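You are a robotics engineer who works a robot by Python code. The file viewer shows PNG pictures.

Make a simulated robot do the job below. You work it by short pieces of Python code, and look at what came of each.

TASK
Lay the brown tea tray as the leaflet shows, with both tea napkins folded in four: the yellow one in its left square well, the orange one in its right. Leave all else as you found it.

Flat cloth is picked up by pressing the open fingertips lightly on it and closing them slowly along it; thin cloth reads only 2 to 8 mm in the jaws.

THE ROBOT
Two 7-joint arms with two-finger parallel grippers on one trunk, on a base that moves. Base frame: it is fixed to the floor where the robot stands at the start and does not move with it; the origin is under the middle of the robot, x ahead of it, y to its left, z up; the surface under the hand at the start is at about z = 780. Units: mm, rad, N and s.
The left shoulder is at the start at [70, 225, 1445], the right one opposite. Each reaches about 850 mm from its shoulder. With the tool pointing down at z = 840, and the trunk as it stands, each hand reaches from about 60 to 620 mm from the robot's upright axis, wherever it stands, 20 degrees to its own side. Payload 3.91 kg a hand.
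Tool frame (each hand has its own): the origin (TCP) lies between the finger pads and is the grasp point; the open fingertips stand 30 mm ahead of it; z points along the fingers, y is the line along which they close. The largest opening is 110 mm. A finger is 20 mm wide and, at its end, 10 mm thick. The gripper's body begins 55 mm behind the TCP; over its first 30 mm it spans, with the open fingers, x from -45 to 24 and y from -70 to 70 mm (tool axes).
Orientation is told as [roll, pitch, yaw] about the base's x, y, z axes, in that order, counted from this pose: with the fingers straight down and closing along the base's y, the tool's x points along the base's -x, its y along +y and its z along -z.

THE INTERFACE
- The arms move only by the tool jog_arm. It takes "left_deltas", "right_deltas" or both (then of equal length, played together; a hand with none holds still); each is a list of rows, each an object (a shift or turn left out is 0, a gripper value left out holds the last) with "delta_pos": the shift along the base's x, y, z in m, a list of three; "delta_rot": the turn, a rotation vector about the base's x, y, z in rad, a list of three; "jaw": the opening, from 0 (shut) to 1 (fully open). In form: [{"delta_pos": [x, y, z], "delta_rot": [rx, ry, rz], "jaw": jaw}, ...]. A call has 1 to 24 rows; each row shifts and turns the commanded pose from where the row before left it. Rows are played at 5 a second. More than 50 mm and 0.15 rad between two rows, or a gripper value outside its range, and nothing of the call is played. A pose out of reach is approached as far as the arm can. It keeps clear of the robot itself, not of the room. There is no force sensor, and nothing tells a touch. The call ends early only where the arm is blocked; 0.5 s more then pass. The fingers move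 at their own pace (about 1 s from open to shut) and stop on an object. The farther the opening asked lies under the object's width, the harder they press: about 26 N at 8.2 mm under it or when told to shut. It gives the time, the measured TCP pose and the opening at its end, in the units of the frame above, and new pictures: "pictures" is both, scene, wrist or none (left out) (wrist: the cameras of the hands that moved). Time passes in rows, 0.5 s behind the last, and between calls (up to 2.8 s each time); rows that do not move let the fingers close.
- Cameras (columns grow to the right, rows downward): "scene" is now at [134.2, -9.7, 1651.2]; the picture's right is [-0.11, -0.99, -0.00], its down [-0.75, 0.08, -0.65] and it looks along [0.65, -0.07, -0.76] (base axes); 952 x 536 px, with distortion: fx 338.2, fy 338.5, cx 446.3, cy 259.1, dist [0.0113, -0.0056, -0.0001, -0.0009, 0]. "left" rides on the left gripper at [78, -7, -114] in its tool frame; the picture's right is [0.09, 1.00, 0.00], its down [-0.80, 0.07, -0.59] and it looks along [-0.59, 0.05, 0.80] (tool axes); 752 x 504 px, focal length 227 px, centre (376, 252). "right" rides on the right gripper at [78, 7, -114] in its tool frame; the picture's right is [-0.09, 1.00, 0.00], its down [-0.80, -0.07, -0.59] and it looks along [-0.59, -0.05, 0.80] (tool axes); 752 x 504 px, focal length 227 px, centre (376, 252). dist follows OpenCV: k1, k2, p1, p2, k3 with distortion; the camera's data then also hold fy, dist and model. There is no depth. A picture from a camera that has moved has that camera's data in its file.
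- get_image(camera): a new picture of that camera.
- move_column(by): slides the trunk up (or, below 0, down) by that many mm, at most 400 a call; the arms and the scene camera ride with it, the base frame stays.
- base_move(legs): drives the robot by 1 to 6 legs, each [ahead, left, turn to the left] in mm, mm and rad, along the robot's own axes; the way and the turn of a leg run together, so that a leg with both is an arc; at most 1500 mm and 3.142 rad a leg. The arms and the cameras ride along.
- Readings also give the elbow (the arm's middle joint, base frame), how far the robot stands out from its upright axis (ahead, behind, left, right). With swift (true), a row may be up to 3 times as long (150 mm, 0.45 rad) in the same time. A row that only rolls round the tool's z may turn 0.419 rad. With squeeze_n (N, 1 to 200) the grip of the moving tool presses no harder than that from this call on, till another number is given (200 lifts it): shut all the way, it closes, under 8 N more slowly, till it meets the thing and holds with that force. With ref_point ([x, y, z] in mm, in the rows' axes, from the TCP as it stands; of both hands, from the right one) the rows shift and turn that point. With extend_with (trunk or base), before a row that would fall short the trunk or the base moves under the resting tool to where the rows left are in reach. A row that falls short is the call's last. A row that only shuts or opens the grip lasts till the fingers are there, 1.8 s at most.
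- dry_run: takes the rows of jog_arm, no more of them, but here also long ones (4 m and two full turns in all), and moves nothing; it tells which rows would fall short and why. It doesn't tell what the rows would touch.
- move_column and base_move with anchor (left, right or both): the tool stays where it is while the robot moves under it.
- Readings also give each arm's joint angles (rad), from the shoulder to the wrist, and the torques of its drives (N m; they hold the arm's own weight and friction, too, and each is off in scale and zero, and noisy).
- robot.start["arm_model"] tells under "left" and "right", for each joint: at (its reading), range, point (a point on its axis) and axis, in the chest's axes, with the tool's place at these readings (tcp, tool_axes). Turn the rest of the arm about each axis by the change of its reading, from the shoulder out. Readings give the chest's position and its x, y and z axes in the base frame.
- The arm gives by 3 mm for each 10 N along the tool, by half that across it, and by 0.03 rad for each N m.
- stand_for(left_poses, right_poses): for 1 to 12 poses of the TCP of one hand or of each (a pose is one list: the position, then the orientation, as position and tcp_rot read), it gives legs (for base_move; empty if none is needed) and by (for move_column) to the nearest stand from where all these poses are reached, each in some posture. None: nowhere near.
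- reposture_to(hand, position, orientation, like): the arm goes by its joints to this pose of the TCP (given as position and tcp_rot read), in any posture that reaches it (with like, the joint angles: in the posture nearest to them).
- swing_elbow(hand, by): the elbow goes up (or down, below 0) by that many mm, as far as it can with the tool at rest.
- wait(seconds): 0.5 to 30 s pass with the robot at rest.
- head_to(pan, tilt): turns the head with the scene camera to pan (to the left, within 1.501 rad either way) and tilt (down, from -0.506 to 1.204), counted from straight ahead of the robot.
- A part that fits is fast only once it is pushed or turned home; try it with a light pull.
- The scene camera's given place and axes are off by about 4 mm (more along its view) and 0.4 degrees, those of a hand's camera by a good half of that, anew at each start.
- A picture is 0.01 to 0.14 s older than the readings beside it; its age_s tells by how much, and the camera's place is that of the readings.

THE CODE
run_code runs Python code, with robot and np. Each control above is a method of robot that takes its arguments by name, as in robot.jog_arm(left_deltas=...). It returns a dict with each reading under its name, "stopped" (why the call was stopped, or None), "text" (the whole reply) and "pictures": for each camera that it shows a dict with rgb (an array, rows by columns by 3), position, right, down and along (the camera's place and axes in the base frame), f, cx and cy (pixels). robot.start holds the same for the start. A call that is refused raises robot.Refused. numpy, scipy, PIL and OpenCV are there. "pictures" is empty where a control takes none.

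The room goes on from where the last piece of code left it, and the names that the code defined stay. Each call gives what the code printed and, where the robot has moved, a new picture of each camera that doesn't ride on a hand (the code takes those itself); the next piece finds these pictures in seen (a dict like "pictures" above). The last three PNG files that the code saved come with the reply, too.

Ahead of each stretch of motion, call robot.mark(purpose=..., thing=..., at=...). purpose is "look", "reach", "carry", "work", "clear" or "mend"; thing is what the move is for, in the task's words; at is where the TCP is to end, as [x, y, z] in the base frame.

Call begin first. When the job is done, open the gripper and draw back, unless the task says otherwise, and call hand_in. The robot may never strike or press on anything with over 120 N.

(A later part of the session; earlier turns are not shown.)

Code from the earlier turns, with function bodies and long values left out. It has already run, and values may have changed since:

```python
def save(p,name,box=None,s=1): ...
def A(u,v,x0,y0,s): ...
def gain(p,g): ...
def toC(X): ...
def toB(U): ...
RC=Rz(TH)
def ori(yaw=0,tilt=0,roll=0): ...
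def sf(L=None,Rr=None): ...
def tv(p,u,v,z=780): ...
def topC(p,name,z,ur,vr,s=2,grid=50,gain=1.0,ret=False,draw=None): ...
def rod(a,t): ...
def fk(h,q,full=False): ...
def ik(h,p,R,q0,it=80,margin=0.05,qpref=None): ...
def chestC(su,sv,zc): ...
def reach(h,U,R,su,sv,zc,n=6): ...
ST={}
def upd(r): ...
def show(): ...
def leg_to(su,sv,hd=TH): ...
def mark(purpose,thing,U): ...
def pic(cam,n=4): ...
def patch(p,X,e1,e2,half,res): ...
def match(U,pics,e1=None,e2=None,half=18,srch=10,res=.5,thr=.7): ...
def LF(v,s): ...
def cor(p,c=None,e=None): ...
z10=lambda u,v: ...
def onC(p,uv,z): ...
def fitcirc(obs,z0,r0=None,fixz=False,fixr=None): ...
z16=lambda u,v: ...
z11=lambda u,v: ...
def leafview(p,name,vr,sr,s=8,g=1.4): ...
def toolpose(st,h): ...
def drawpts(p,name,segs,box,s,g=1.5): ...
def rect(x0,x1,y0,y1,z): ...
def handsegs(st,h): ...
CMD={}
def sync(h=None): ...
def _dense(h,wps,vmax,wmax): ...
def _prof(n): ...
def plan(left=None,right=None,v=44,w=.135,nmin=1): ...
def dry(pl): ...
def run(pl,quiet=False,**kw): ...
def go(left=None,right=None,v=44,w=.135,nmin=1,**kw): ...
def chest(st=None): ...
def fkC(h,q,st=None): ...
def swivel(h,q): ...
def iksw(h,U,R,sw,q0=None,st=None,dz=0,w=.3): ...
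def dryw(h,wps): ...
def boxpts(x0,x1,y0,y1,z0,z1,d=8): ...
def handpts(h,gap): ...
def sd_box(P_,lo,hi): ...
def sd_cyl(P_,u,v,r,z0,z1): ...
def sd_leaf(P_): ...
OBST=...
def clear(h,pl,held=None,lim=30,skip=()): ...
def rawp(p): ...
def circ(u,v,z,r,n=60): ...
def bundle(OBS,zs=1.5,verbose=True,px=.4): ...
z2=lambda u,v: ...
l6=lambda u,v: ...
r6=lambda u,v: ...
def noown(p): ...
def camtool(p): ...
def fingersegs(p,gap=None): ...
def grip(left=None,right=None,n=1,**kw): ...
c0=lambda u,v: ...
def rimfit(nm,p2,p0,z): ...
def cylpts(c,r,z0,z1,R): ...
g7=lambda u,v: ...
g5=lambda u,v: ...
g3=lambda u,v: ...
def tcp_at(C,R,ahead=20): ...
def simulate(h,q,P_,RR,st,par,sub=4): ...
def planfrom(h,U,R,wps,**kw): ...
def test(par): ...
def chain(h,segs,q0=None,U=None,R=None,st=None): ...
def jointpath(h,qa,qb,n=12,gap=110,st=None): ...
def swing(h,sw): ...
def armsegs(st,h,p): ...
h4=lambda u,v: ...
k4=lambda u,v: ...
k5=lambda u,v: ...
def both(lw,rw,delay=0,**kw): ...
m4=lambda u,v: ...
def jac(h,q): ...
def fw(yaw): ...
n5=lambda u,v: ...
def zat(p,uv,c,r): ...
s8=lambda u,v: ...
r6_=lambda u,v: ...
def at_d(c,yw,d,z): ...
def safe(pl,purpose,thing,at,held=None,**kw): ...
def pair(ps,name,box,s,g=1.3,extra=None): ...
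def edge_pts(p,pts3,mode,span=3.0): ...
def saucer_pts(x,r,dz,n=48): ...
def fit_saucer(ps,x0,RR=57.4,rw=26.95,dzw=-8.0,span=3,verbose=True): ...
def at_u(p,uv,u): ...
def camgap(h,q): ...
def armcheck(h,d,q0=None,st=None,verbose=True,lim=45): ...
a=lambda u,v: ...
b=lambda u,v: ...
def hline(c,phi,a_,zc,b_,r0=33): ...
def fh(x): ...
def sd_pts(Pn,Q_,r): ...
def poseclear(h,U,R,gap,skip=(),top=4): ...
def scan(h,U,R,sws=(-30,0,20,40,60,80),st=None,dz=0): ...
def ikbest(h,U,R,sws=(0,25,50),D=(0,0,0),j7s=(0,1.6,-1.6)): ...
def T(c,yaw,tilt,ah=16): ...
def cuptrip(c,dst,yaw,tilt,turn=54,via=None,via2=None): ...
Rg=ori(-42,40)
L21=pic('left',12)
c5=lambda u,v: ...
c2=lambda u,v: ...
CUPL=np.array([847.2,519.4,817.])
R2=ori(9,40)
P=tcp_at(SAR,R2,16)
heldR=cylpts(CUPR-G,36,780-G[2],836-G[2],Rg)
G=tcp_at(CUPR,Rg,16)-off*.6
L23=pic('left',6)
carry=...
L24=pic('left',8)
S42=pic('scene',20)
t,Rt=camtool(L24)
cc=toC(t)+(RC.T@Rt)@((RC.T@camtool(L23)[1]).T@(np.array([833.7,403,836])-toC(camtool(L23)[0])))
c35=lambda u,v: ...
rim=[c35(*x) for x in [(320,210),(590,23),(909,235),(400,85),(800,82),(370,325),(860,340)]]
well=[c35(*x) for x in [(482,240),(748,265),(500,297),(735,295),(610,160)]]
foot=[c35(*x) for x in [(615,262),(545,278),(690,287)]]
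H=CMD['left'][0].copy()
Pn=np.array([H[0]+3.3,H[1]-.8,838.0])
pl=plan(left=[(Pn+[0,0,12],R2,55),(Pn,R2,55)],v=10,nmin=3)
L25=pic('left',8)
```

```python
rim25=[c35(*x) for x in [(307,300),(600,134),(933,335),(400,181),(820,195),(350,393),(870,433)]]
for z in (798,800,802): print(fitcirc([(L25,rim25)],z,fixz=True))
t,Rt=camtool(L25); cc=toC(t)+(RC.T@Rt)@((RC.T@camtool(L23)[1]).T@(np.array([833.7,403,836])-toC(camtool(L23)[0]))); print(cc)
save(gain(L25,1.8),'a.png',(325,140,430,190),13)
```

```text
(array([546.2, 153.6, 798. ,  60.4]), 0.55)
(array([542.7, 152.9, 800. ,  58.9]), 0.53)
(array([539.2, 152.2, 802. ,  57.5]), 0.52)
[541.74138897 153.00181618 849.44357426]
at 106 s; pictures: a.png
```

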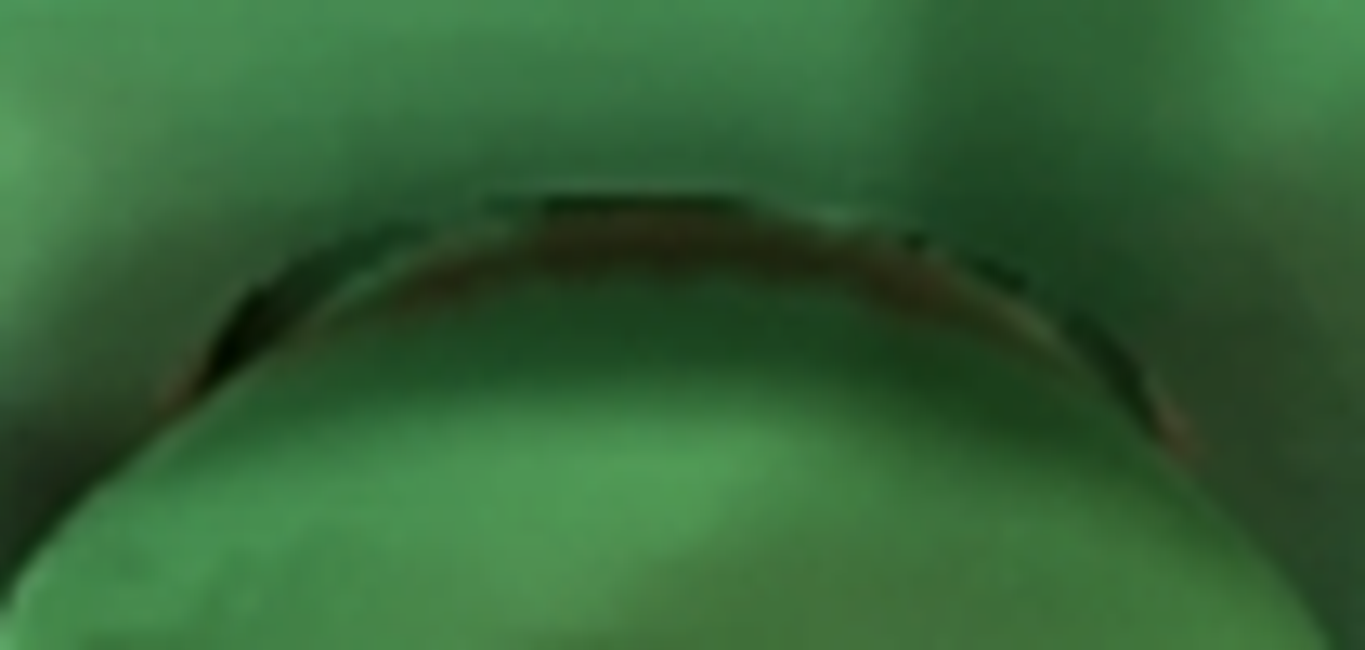

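```python
OBST['cup1']=lambda P_:sd_cyl(P_,541.5,152,36,790,848); H1=hline((541.5,152),0,26,824,14)[20:-20:8]; OBST['h1']=lambda P_:sd_pts(P_,H1,3)
OBST['wall']=lambda P_:893-P_[...,0]
U1=CMD['left'][0].copy(); z2=(RC.T@R2)[:,2]
for tilt in (30,38):
    RgL=ori(-20,tilt); GL=tcp_at(CUPL,RgL,16); PREL=GL-(RC.T@RgL)[:,2]*75; R3=ori(35,tilt); PL=tcp_at([544,498,829],R3,16)
    w1=[(U1+[-8,0,45],R2,92),([545,190,945],ori(4,40),92),([610,320,968],ori(-6,40),90),([715,480,925],ori(-16,tilt),88),(PREL,RgL,86)]
    old=CMD['left'][2]; CMD['left'][2]=92/110; pl=plan(left=w1); CMD['left'][2]=old; clear('left',pl)
    w2=[(GL+[-10,0,22],RgL,55),([720,520,885],ori(-2,tilt),55),([600,500,882],ori(25,tilt),55),(PL+[0,0,22],R3,55)]
    chain('left',[w1,[(GL,RgL,86)],w2,[(PL,R3,55)]])
    print(poseclear('left',GL,RgL,86,skip=('cupL',)),poseclear('left',PL,R3,92))
```

```text
left clearances [(('finger', 'cup1'), (8.7, 0.0)), (('finger', 'saucerR'), (9.1, 0.0)), (('finger', 'pot'), (17.4, 4.8)), (('finger', 'tray'), (24.6, 0.0)), (('finger', 'counter'), (28.6, 0.0)), (('body', 'cup1'), (28.8, 0.0))]
left maxerr 0.0 margins [1.73 0.59 0.8  0.32 0.66 0.34 0.54] maxstep 0.19 swivel [60, 53, 47, 60, 82, 92, 97, 99, 101] end [ 1.06  0.91 -1.46  1.19 -0.66 -0.09  1.38] [(('fore', 'shelf'), (1, 14)), (('j5', 'shelf'), (1, 14))]
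   camgap [94, 93, 88, 83, 80, 83, 88, 92, 92, 92, 92, 92, 92, 92, 92, 93, 93]
left maxerr 0.0 margins [1.91 1.04 1.06 0.73 0.81 1.92 1.62] maxstep 0.24 swivel [101, 102, 105] end [ 1.02  0.64 -1.51  0.77 -0.56  0.03  1.29] [(('fore', 'shelf'), (4, 0)), (('j5', 'shelf'), (6, 0))]
   camgap [93, 94, 94]
left maxerr 0.0 margins [1.78 1.04 1.06 0.44 0.8  0.9  0.43] maxstep 0.26 swivel [105, 103, 100, 99, 98, 99, 98, 98, 97, 96, 95, 95] end [ 0.62  1.2  -1.45  2.07 -0.64 -1.11  2.57] [(('fore', 'shelf'), (23, 2)), (('j5', 'shelf'), (28, 3))]
   camgap [94, 94, 93, 92, 92, 93, 95, 98, 101, 104, 105, 106]
left maxerr 0.0 margins [1.78 1.37 1.04 0.44 0.83 0.9  0.43] maxstep 0.15 swivel [95, 96] end [ 0.63  1.17 -1.52  2.01 -0.49 -1.1   2.48] []
   camgap [106, 104]
[(13.0, 'finger', 'wall'), (19.9, 'finger', 'counter'), (28.2, 'finger', 'hL'), (30.6, 'body', 'wall')] [(12.4, 'finger', 'saucerL'), (27.9, 'finger', 'tray'), (31.9, 'finger', 'counter'), (34.5, 'finger', 'blacktray')]
left clearances [(('finger', 'cup1'), (8.7, 0.0)), (('finger', 'saucerR'), (9.1, 0.0)), (('finger', 'pot'), (17.4, 4.8)), (('finger', 'tray'), (24.6, 0.0)), (('finger', 'counter'), (28.6, 0.0)), (('body', 'cup1'), (28.8, 0.0))]
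left maxerr 0.0 margins [1.73 0.59 0.8  0.32 0.66 0.34 0.54] maxstep 0.18 swivel [60, 53, 47, 59, 82, 93, 99, 102, 104] end [ 1.02  1.   -1.55  1.29 -0.4  -0.06  1.4 ] [(('fore', 'shelf'), (41, 15)), (('j5', 'shelf'), (41, 15))]
   camgap [94, 93, 88, 83, 80, 83, 87, 92, 91, 90, 89, 90, 90, 91, 92, 93, 94]
left maxerr 0.0 margins [1.94 1.12 0.99 0.85 1.07 1.95 1.6 ] maxstep 0.23 swivel [104, 104, 105] end [ 0.98  0.72 -1.58  0.88 -0.34  0.06  1.36] [(('fore', 'shelf'), (42, 0)), (('j5', 'shelf'), (42, 0))]
   camgap [94, 94, 95]
left maxerr 0.0 margins [1.82 1.12 0.84 0.43 1.1  0.75 0.88] maxstep 0.25 swivel [105, 104, 102, 101, 101, 101, 100, 99, 97, 95, 94, 94] end [ 0.68  1.2  -1.72  2.09  0.03 -1.25  2.11] []
   camgap [95, 94, 94, 92, 91, 91, 92, 92, 94, 94, 92, 91]
left maxerr 0.0 margins [1.83 1.37 0.76 0.43 1.36 0.75 0.89] maxstep 0.08 swivel [94, 96] end [ 0.7   1.14 -1.8   2.02  0.11 -1.23  2.09] []
   camgap [91, 91]
[(12.2, 'finger', 'wall'), (19.8, 'finger', 'counter'), (28.6, 'finger', 'hL'), (37.6, 'cam', 'blacktray')] [(12.3, 'finger', 'saucerL'), (27.8, 'finger', 'tray'), (31.8, 'finger', 'counter'), (33.3, 'body', 'pot')]
at 106 s; pictures: none, as the robot has not moved
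```

```python
RgL=ori(-20,40); GL=tcp_at(CUPL,RgL,16); PREL=GL-(RC.T@RgL)[:,2]*75; R3=ori(35,40); PL=tcp_at([544,498,829],R3,16)
mark('clear','right cup',U1+[-8,0,45])
go(left=[(U1+[0,0,2.5],R2,92)],nmin=1); 
if ST['left_finger_gap']<88: grip(left=92)
U1=CMD['left'][0].copy()
w1=[(U1+[-8,0,48],R2,92),([545,185,953],ori(4,40),92),([608,320,972],ori(-6,40),90),([715,480,925],ori(-16,40),88),(PREL,RgL,86)]
pl=plan(left=w1); safe(pl,'reach','left cup',GL)
L26=pic('left',8); S43=pic('scene',30)
drawpts(L26,'a.png',[circ(*CUPL[:2],836,36)]+fingersegs(L26),(200,80,600,360),3.5)
drawpts(S43,'b.png',[circ(541.5,152,848,36),circ(541.5,152,799,57.3)],(400,350,500,440),10)
```

```text
err {'left': (array([-1.4, -0.9, -0.6]), array([ 0.16, -0.2 , -0.19]))}
left C [533.2 148.7 839.9] z [ 0.638  0.101 -0.764] y [-0.153  0.988  0.002] gap 91.6 q [ 0.74  0.19 -1.77  1.63 -0.57 -1.52  2.46] elb [ 448.  460. 1108.]
right C [665.5  -1.6 945.9] z [ 0.509  0.187 -0.84 ] y [-0.339  0.941  0.003] gap 35.8 q [ 0.    0.48 -0.1   1.95 -1.05 -0.96  1.06] elb [ 264. -168. 1063.]
base [175.7 195.3   0. ] -0.1 chest z 1329.6 t 107.1 stopped None
left clearances [(('finger', 'cup1'), (8.7, 0.0)), (('finger', 'saucerR'), (11.6, 0.0)), (('finger', 'pot'), (25.2, 4.8)), (('finger', 'tray'), (27.1, 0.0))]
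left maxerr 0.0 margins [1.7  0.59 0.79 0.31 0.67 0.33 0.54] maxstep 0.18 swivel [61, 52, 45, 56, 79, 91, 98, 101, 102] end [ 0.96  1.02 -1.49  1.31 -0.36 -0.06  1.36] []
   camgap [94, 92, 87, 82, 78, 80, 85, 90, 90, 88, 88, 88, 89, 91, 92, 93, 94]
16 rows; every row is in reach
err {'left': (array([-1. ,  1. , -0.2]), array([-0.08, -0.21,  0.05]))}
left C [791.2 540.4 886.5] z [ 0.607 -0.22  -0.764] y [0.341 0.94  0.   ] gap 86.9 q [ 1.    1.04 -1.56  1.34 -0.32 -0.07  1.4 ] elb [ 395.  669. 1238.]
right C [ 6.669e+02 -6.000e-01  9.455e+02] z [ 0.508  0.186 -0.841] y [-0.339  0.941  0.003] gap 35.8 q [-0.    0.48 -0.1   1.95 -1.05 -0.96  1.05] elb [ 268. -166. 1063.]
base [175.7 195.3   0. ] -0.1 chest z 1329.9 t 111.2 stopped None
at 111 s; pictures: scene, a.png, b.png
```

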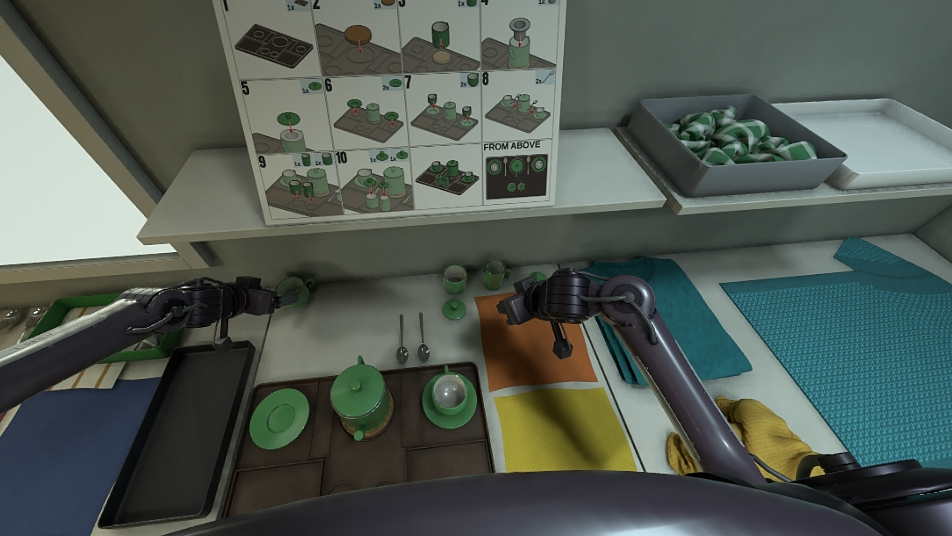

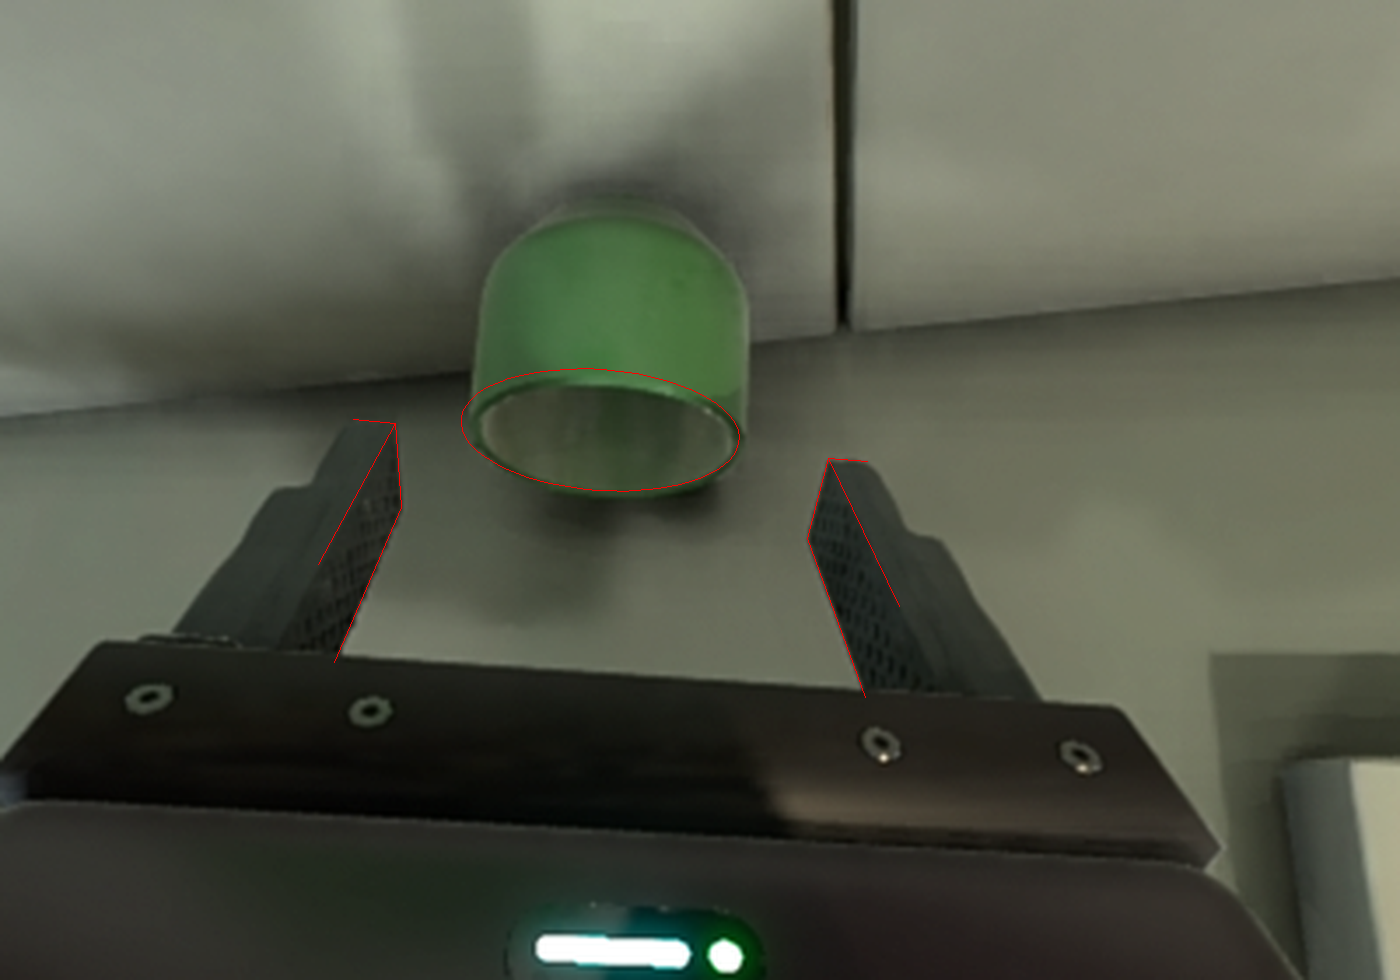

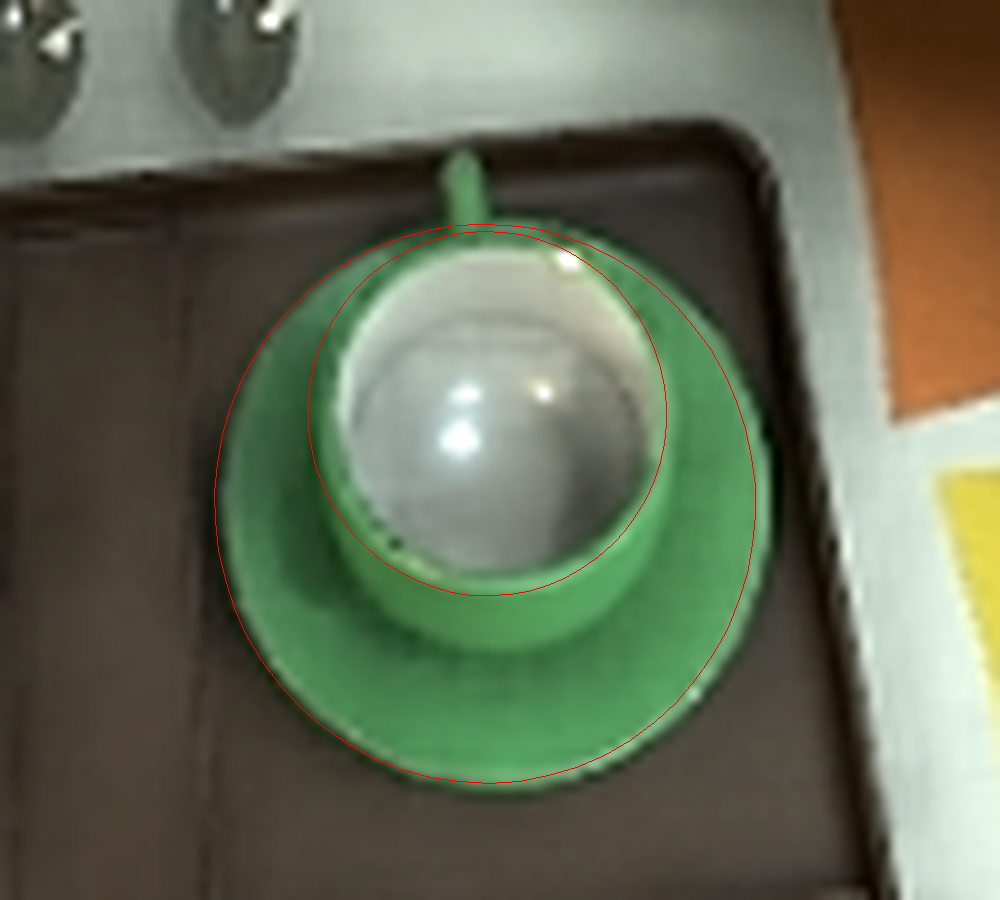

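```python
rim=[c35(*x) for x in [(470,425),(746,440),(610,499),(520,478),(700,485),(600,376)]]
f,e=fitcirc([(L26,rim)],837,fixr=35.8); print(f,e,toC(camtool(L26)[0]),CMD['left'][0])
cu=np.array([.5*(f[0]+847.2),f[1],817]); dd=CMD['left'][0]-toC(camtool(L26)[0]); dd[2]=0
GL=tcp_at(cu,RgL,16)+dd*.5; print(cu,GL)
pl=plan(left=[(GL,RgL,86)],v=30); safe(pl,'reach','left cup',GL)
grip(left=55); show(); L27=pic('left',6); GLz=toC(ST['left_position'])[2]
drawpts(L27,'a.png',[circ(*cu[:2],836,36)]+fingersegs(L27),(200,80,600,360),3.5)
```

```text
[846.8 521.6 838.3  35.8] 0.83 [793.11407068 541.16306176 886.23804294] [792.23392761 539.40601425 886.71004432]
[847.  521.6 817. ] [836.89556409 524.23901721 829.25671109]
left clearances [(('finger', 'cupL'), (5.8, 4.0)), (('finger', 'wall'), (12.7, 4.0)), (('finger', 'counter'), (19.8, 4.0)), (('finger', 'hL'), (28.1, 4.0))]
left maxerr 0.0 margins [1.97 1.14 0.98 0.88 1.14 1.94 1.61] maxstep 0.14 swivel [104, 104, 104, 104, 104] end [ 0.97  0.74 -1.58  0.91 -0.28  0.05  1.36] []
   camgap [94, 94, 94, 94, 94]
4 rows; every row is in reach
err {'left': (array([-0.9, -0.8, -1.5]), array([-0.08, -0.21,  0.05]))}
left C [836.  523.4 827.8] z [ 0.607 -0.22  -0.764] y [0.341 0.94  0.   ] gap 86.9 q [ 0.95  0.76 -1.56  0.94 -0.27  0.04  1.35] elb [ 439.  610. 1197.]
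right C [ 6.666e+02 -6.000e-01  9.457e+02] z [ 0.508  0.186 -0.841] y [-0.339  0.941  0.003] gap 35.8 q [-0.    0.48 -0.1   1.95 -1.05 -0.96  1.05] elb [ 268. -166. 1063.]
base [175.7 195.3   0. ] -0.1 chest z 1329.9 t 112.6 stopped None
gaps 71.5 35.8 None
left C [836.8 523.5 827.8] z [ 0.606 -0.222 -0.764] y [ 0.342  0.94  -0.002] gap 71.5 q [ 0.95  0.76 -1.56  0.94 -0.28  0.04  1.35] elb [ 438.  612. 1195.]
right C [ 6.668e+02 -8.000e-01  9.456e+02] z [ 0.508  0.186 -0.841] y [-0.339  0.941  0.003] gap 35.8 q [-0.    0.48 -0.1   1.95 -1.05 -0.96  1.05] elb [ 268. -166. 1063.]
base [175.7 195.3   0. ] -0.1 chest z 1329.9 t 113.3 stopped None
at 113 s; pictures: scene, a.png
```

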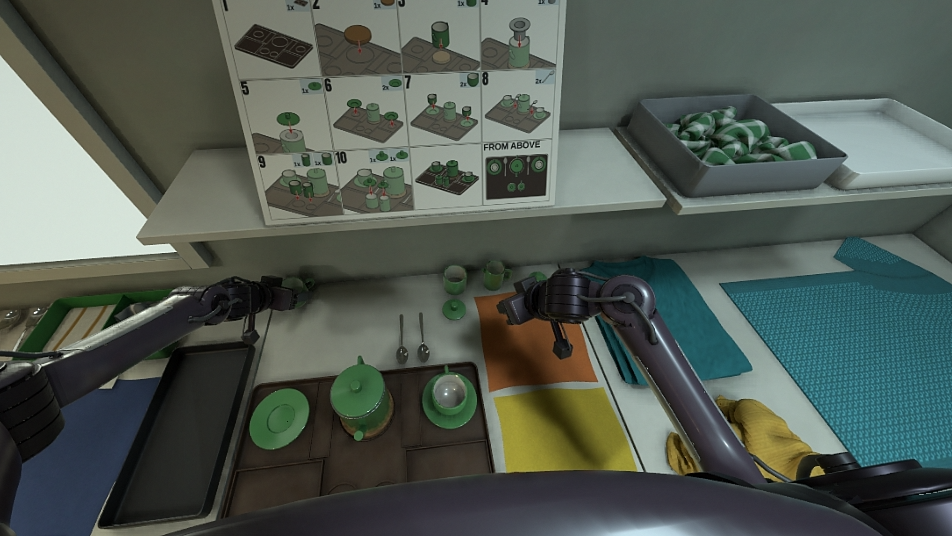

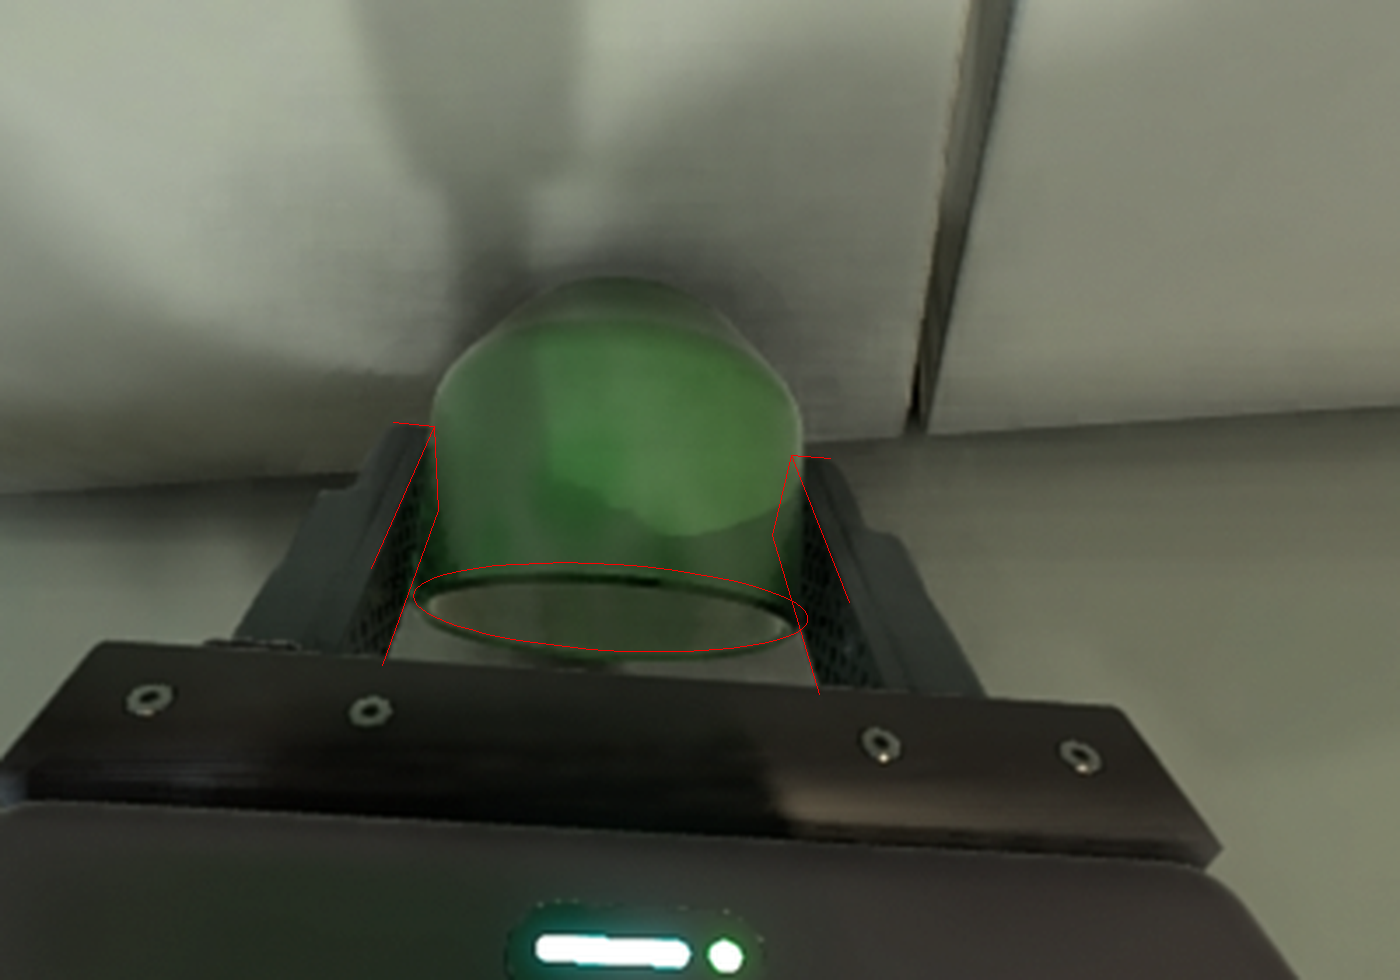

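```python
for k in ('cupL','hL'): OBST.pop(k,None)
heldL=cylpts(cu-GL,36,780-GL[2],836-GL[2],RgL)
PL=tcp_at([544.5,498,829],R3,16)
w2=[(GL+[-10,0,22],RgL,55),([720,518,878],ori(-2,40),55),([600,498,880],ori(25,40),55),(PL+[0,0,22],R3,55)]
pl=plan(left=w2,v=38); safe(pl,'carry','left cup',PL,held=heldL)
L28=pic('left',8); S44=pic('scene',20)
def inhand(p,p0,X0): 
    t,Rt=camtool(p); t0,R0_=camtool(p0); return toC(t)+(RC.T@Rt)@((RC.T@R0_).T@(np.array(X0)-toC(t0)))
cc=inhand(L28,L27,[*cu[:2],837.5]); print(cc)
drawpts(L28,'a.png',[circ(*cc,36),circ(544,498,800.5,58.6)],(200,80,600,360),3.5)
drawpts(S44,'b.png',[circ(*cc,36),circ(544,498,799,57.3),toB(hline(cc,0,25,cc[2]-24,14))],(210,350,340,460),8)
```

```text
left clearances [(('held', 'counter'), (0.0, 0.0)), (('held', 'wall'), (10.0, 0.0)), (('held', 'saucerL'), (14.5, 11.0)), (('finger', 'wall'), (18.0, 0.0)), (('finger', 'counter'), (19.8, 0.0)), (('held', 'trayrim'), (25.6, 9.1))]
left maxerr 0.0 margins [1.8  1.16 0.74 0.44 1.15 0.73 1.05] maxstep 0.23 swivel [103, 103, 102, 101, 101, 100, 99, 98, 95, 94, 94, 94] end [ 0.7   1.16 -1.83  2.08  0.32 -1.28  1.9 ] []
   camgap [94, 94, 94, 92, 91, 90, 90, 90, 90, 87, 83, 82]
11 rows; every row is in reach
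err {'left': (array([-1.8, -0.5,  0.8]), array([-0.06,  0.24, -0.21]))}
left C [534.3 491.6 864.1] z [ 0.525  0.366 -0.769] y [-0.571  0.821  0.002] gap 71.4 q [ 0.71  1.17 -1.85  2.09  0.36 -1.28  1.88] elb [ 332.  688. 1224.]
right C [ 6.671e+02 -7.000e-01  9.455e+02] z [ 0.508  0.186 -0.841] y [-0.339  0.941  0.003] gap 35.8 q [ 0.    0.48 -0.1   1.95 -1.05 -0.96  1.06] elb [ 267. -166. 1060.]
base [175.7 195.3   0. ] -0.1 chest z 1328.5 t 115.9 stopped None
[544.16186331 499.9201883  872.50389048]
at 116 s; pictures: scene, a.png, b.png
```

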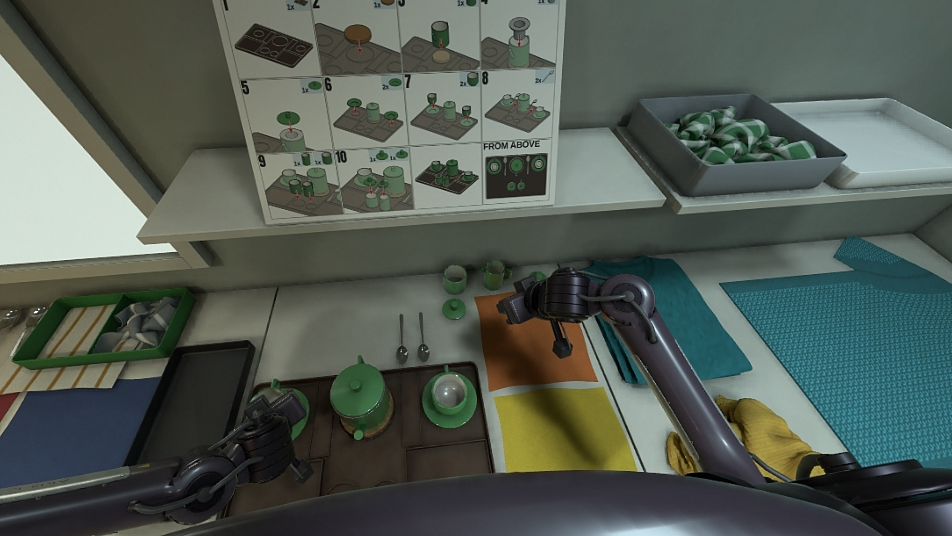

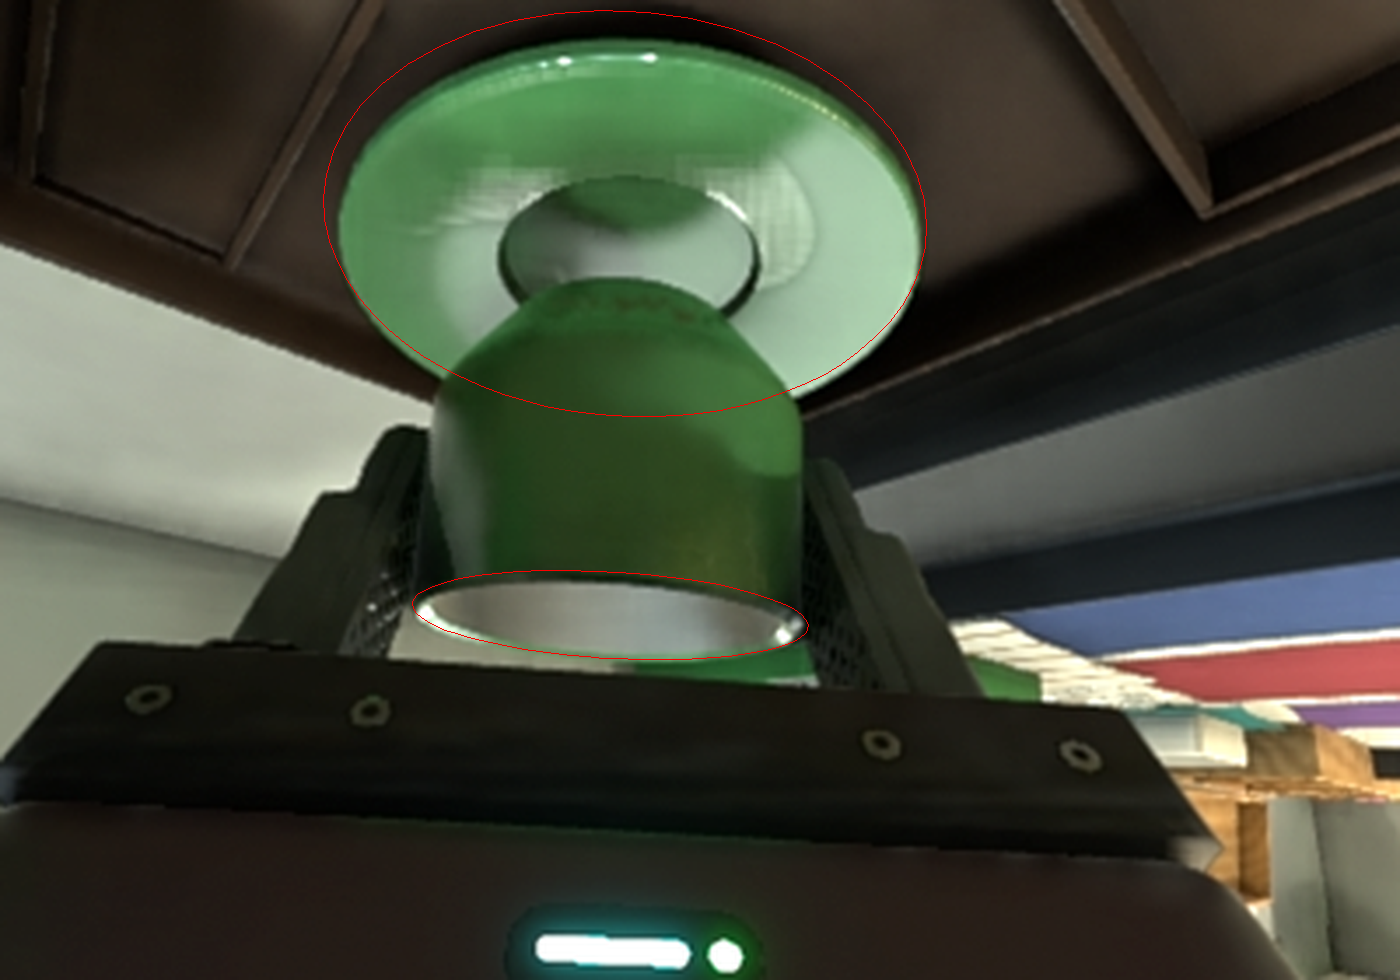

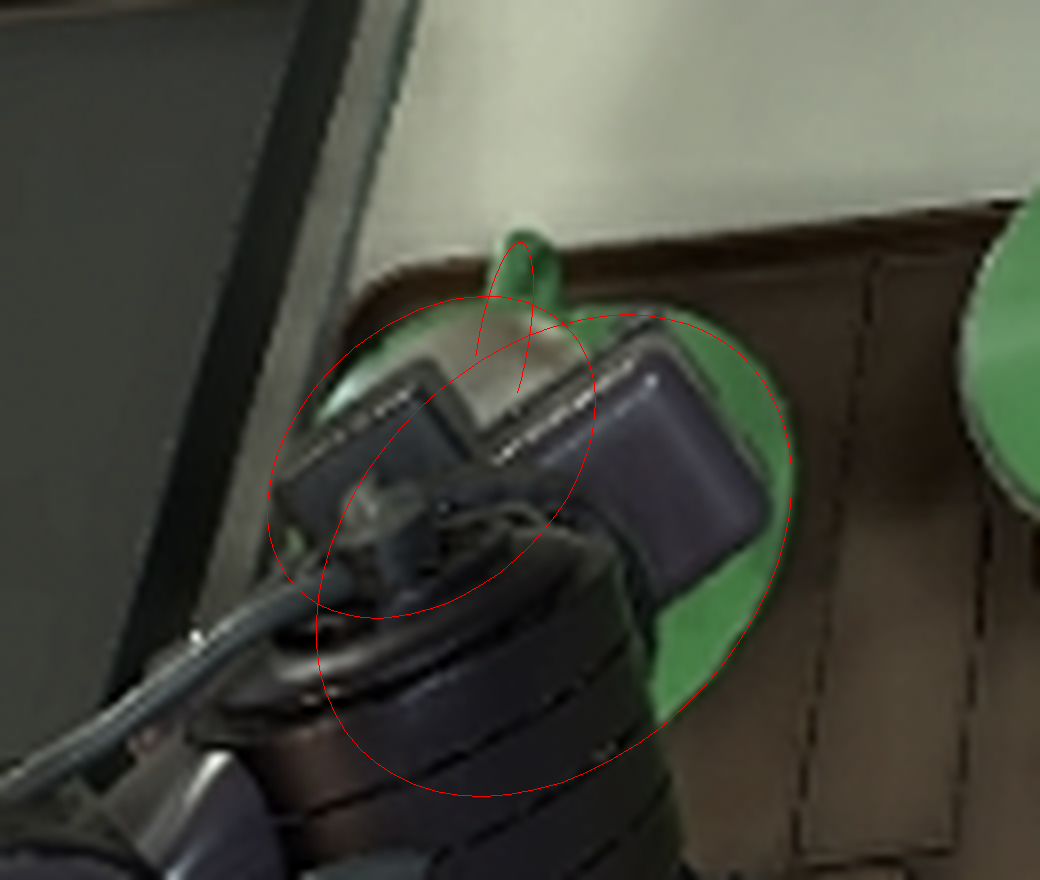

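```python
rim=[c35(*x) for x in [(338,230),(610,39),(922,260),(400,113),(820,97),(380,330),(860,360)]]
f,e=fitcirc([(L28,rim)],800,fixr=58.5); print(f,e,fitcirc([(L28,rim)],800.5,fixz=True))
well=[c35(*x) for x in [(499,255),(761,268),(625,175),(520,301),(730,315)]]
print(fitcirc([(L28,well)],793.5,fixz=True))
print(cc, 'L24 check',fitcirc([(L24,[c35(*x) for x in [(320,210),(590,23),(909,235),(400,85),(800,82),(370,325),(860,340)]])],800,fixr=58.5), fitcirc([(L25,rim25)],800,fixr=58.5))
```

```text
[546.7 501.1 801.3  58.5] 0.49 (array([547.6, 501.8, 800.5,  58.9]), 0.5)
(array([547.9, 502.3, 793.5,  27.7]), 0.22)
[544.16186331 499.9201883  872.50389048] L24 check (array([543.4, 150.8, 800.7,  58.5]), 0.56) (array([541.7, 152.7, 800.6,  58.5]), 0.53)
at 116 s; pictures: none, as the robot has not moved
```

```python
H=CMD['left'][0].copy(); Pn=np.array([H[0]+1.0,H[1]+.5,838.3])
pl=plan(left=[(Pn+[0,0,12],R3,55),(Pn,R3,55)],v=10,nmin=3); safe(pl,'carry','left cup',Pn,held=heldL)
L29=pic('left',8)
drawpts(L29,'a.png',[],(200,80,600,360),3.5); print(toC(camtool(L29)[0]))
```

```text
left clearances [(('held', 'saucerL'), (-4.4, 2.9)), (('held', 'tray'), (5.0, 4.0)), (('held', 'counter'), (9.0, 4.0)), (('finger', 'saucerL'), (9.4, 4.0)), (('finger', 'tray'), (24.9, 4.0)), (('finger', 'counter'), (28.9, 4.0))]
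left maxerr 0.0 margins [1.83 1.39 0.71 0.43 1.11 0.73 1.1 ] maxstep 0.05 swivel [95, 94, 94, 95, 95] end [ 0.68  1.12 -1.84  1.99  0.35 -1.25  1.9 ] []
   camgap [80, 82, 82, 83, 83]
4 rows; every row is in reach
err {'left': (array([-0.8, -0.2,  4.2]), array([ 0.09, -0.35, -0.11]))}
left C [536.3 492.4 842.5] z [ 0.532  0.369 -0.762] y [-0.572  0.82  -0.002] gap 71.4 q [ 0.74  1.11 -1.92  2.    0.4  -1.25  1.9 ] elb [ 345.  680. 1214.]
right C [ 6.663e+02 -4.000e-01  9.452e+02] z [ 0.508  0.186 -0.841] y [-0.339  0.941  0.003] gap 35.8 q [-0.    0.48 -0.11  1.94 -1.04 -0.96  1.05] elb [ 269. -163. 1062.]
base [175.7 195.3   0. ] -0.1 chest z 1331.1 t 117.0 stopped None
[536.64614742 493.06221298 841.71986991]
at 117 s; pictures: scene, a.png
```

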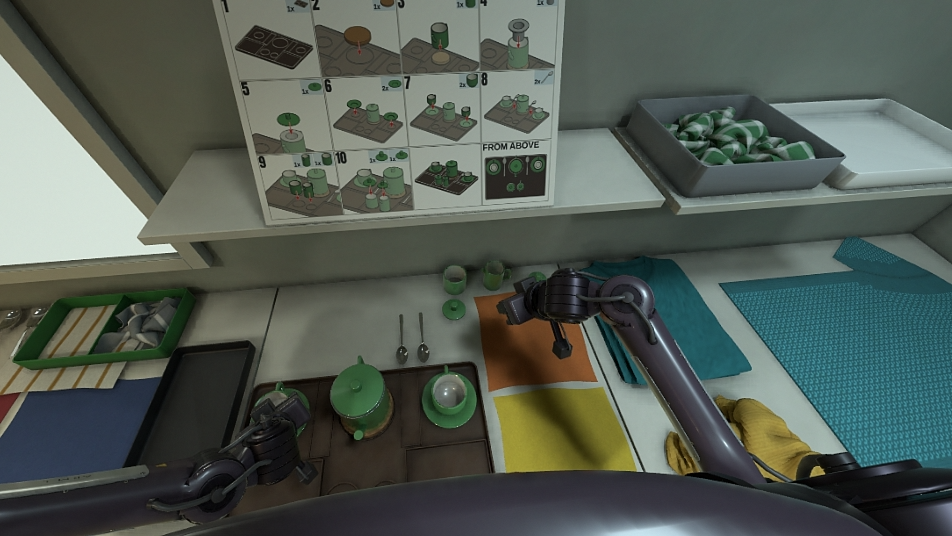

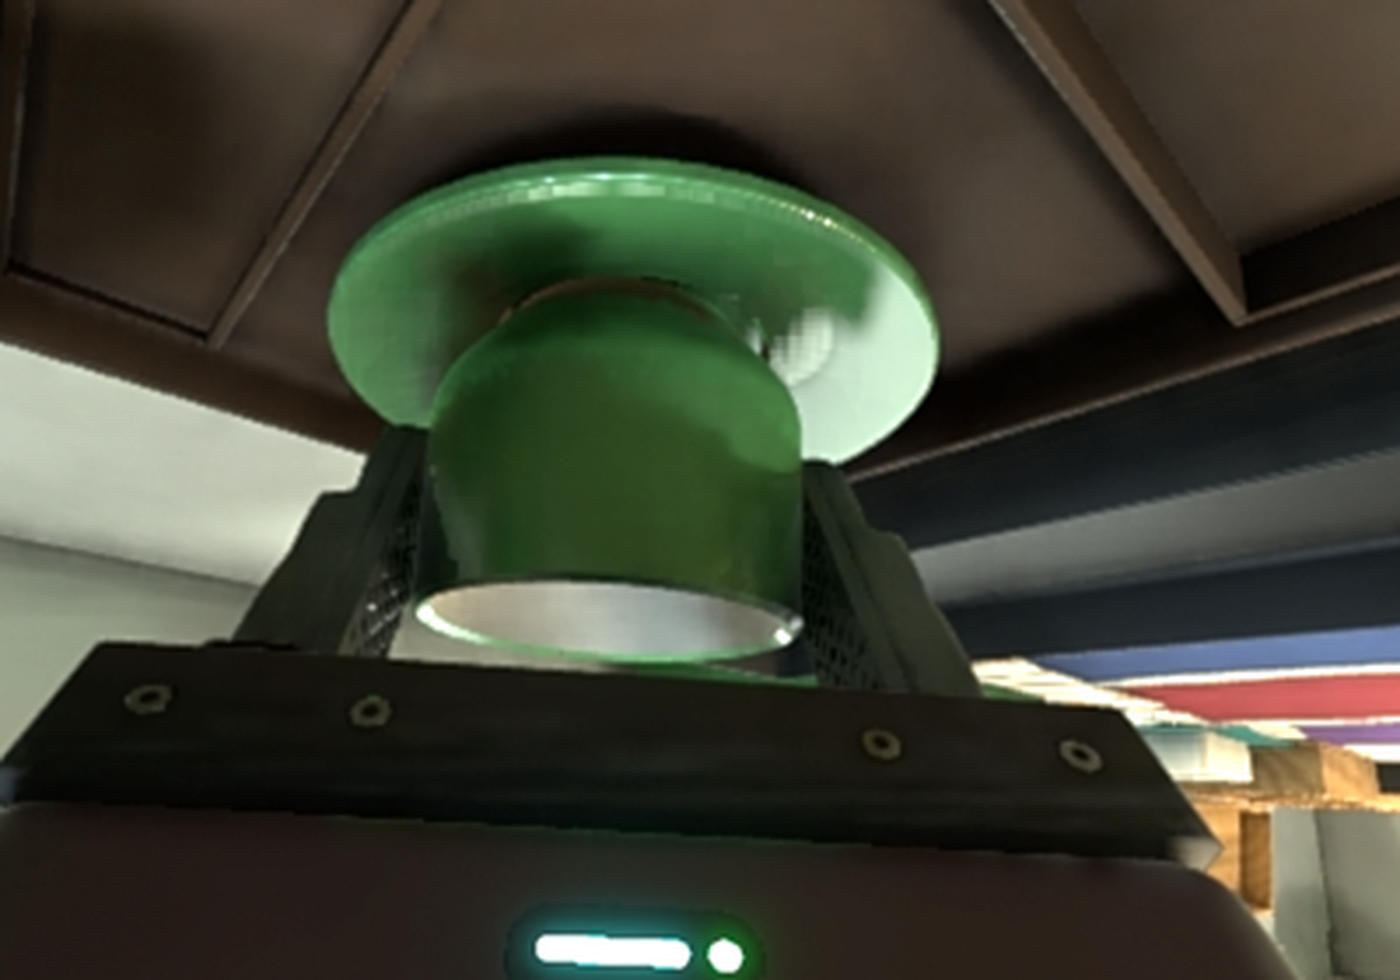

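```python
rim29=[c35(*x) for x in [(328,315),(620,156),(941,350),(400,211),(820,202),(370,404),(870,445)]]
print(fitcirc([(L29,rim29)],800,fixr=58.5), inhand(L29,L27,[*cu[:2],837.5]))
save(gain(L29,1.8),'a.png',(325,143,430,193),13)
# cup silhouettes: foot near edge and rim in both placings
for nm,p,foot,rm in [('R',L25,[(615,264),(545,280),(690,289)],[(412,600),(802,618),(600,567),(630,659)]),('L',L29,[(615,278),(545,292),(690,300)],[(415,607),(803,627),(600,575),(630,665)])]:
    t=toC(camtool(p)[0]); f,e=fitcirc([(p,[c35(*x) for x in rm])],848,fixr=35.5); print(nm,'rim',f,e)
```

```text
(array([544.2, 501.1, 801. ,  58.5]), 0.45) [544.67626613 500.03797224 850.52610992]
R rim [538.  153.2 851.5  35.5] 1.16
L rim [540.1 496.7 853.1  35.5] 1.62
at 117 s; pictures: a.png
```

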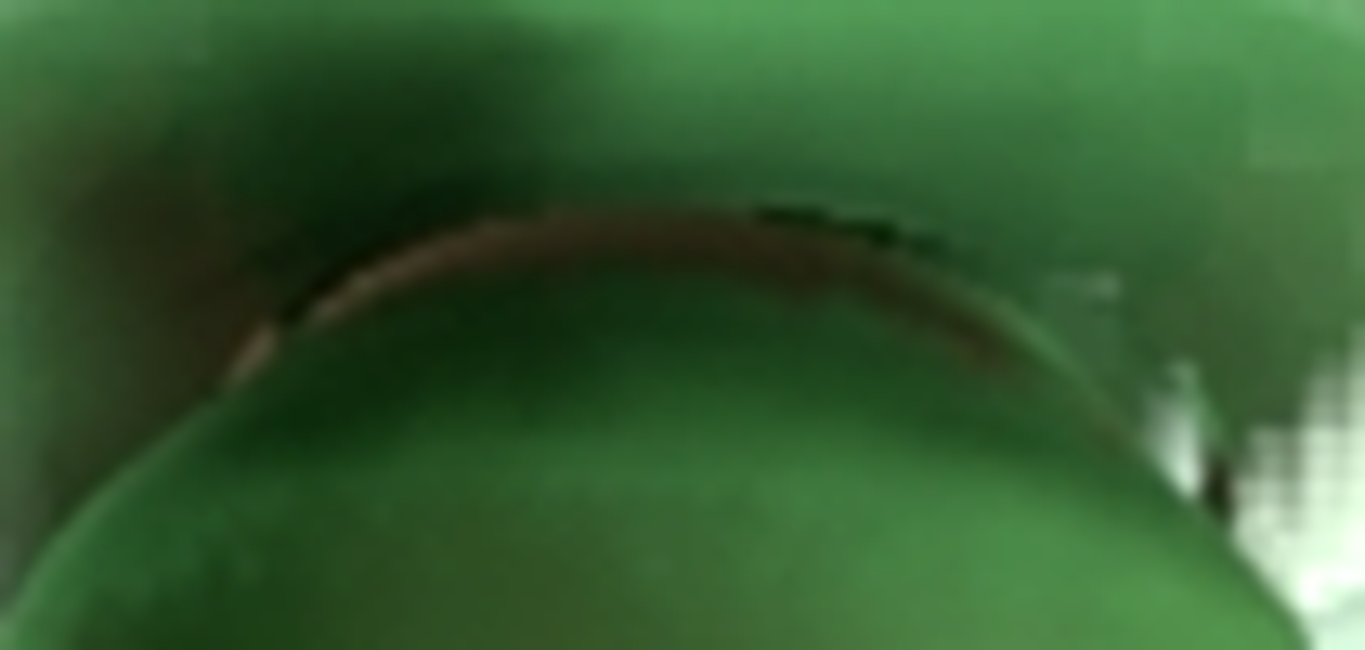

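```python
Pn2=Pn+2.3*(RC.T@R3)[:,1]+[0,0,2.0]
go(left=[(Pn2,R3,55)])
L30=pic('left',8); save(gain(L30,1.8),'a.png',(325,143,430,193),13)
```

```text
err {'left': (array([ 0.4, -0.3,  1.1]), array([-0.12, -0.21, -0.36]))}
left C [536.2 494.2 841.4] z [ 0.532  0.364 -0.765] y [-0.568  0.823 -0.004] gap 71.4 q [ 0.74  1.12 -1.93  2.01  0.4  -1.25  1.9 ] elb [ 341.  682. 1219.]
right C [ 6.669e+02 -9.000e-01  9.475e+02] z [ 0.508  0.186 -0.841] y [-0.339  0.941  0.003] gap 35.8 q [ 0.    0.48 -0.11  1.94 -1.04 -0.96  1.05] elb [ 268. -164. 1066.]
base [175.7 195.3   0. ] -0.1 chest z 1331.2 t 117.7 stopped None
at 118 s; pictures: scene, a.png
```

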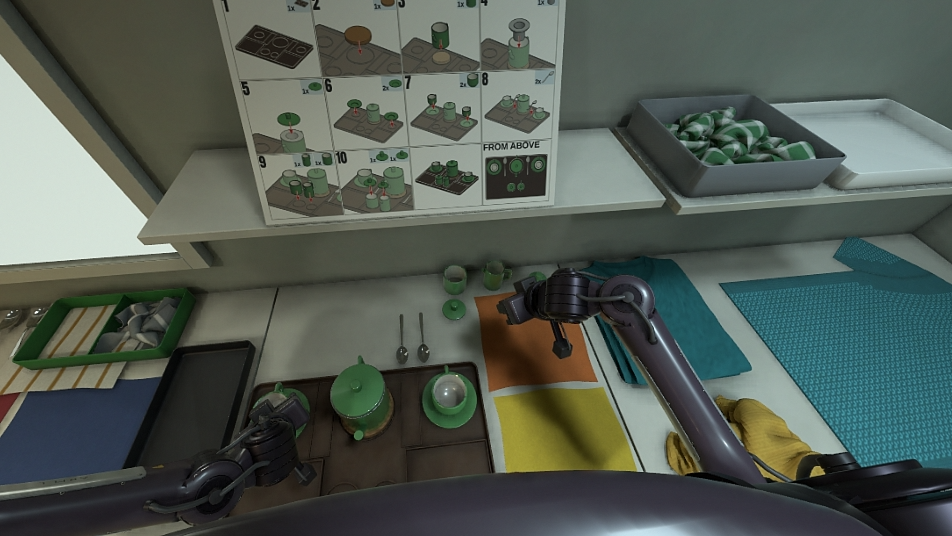

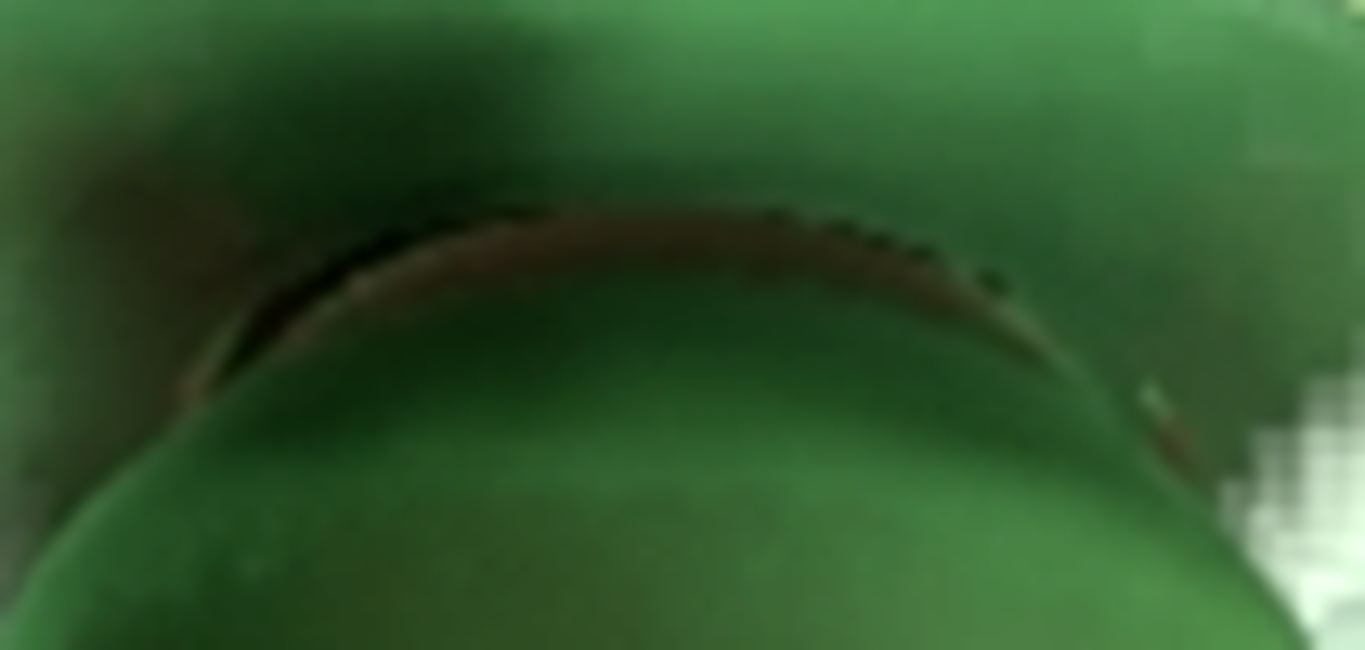

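```python
save(gain(L21,1.5),'a.png',(20,60,260,200),6.5)
save(gain(S43,1.5),'b.png',(385,305,440,370),16)
topC(S43,'c.png',786,(430,790),(170,460),s=3.5,grid=20,gain=2.0)
```

```text
at 118 s; pictures: a.png, b.png, c.png
```

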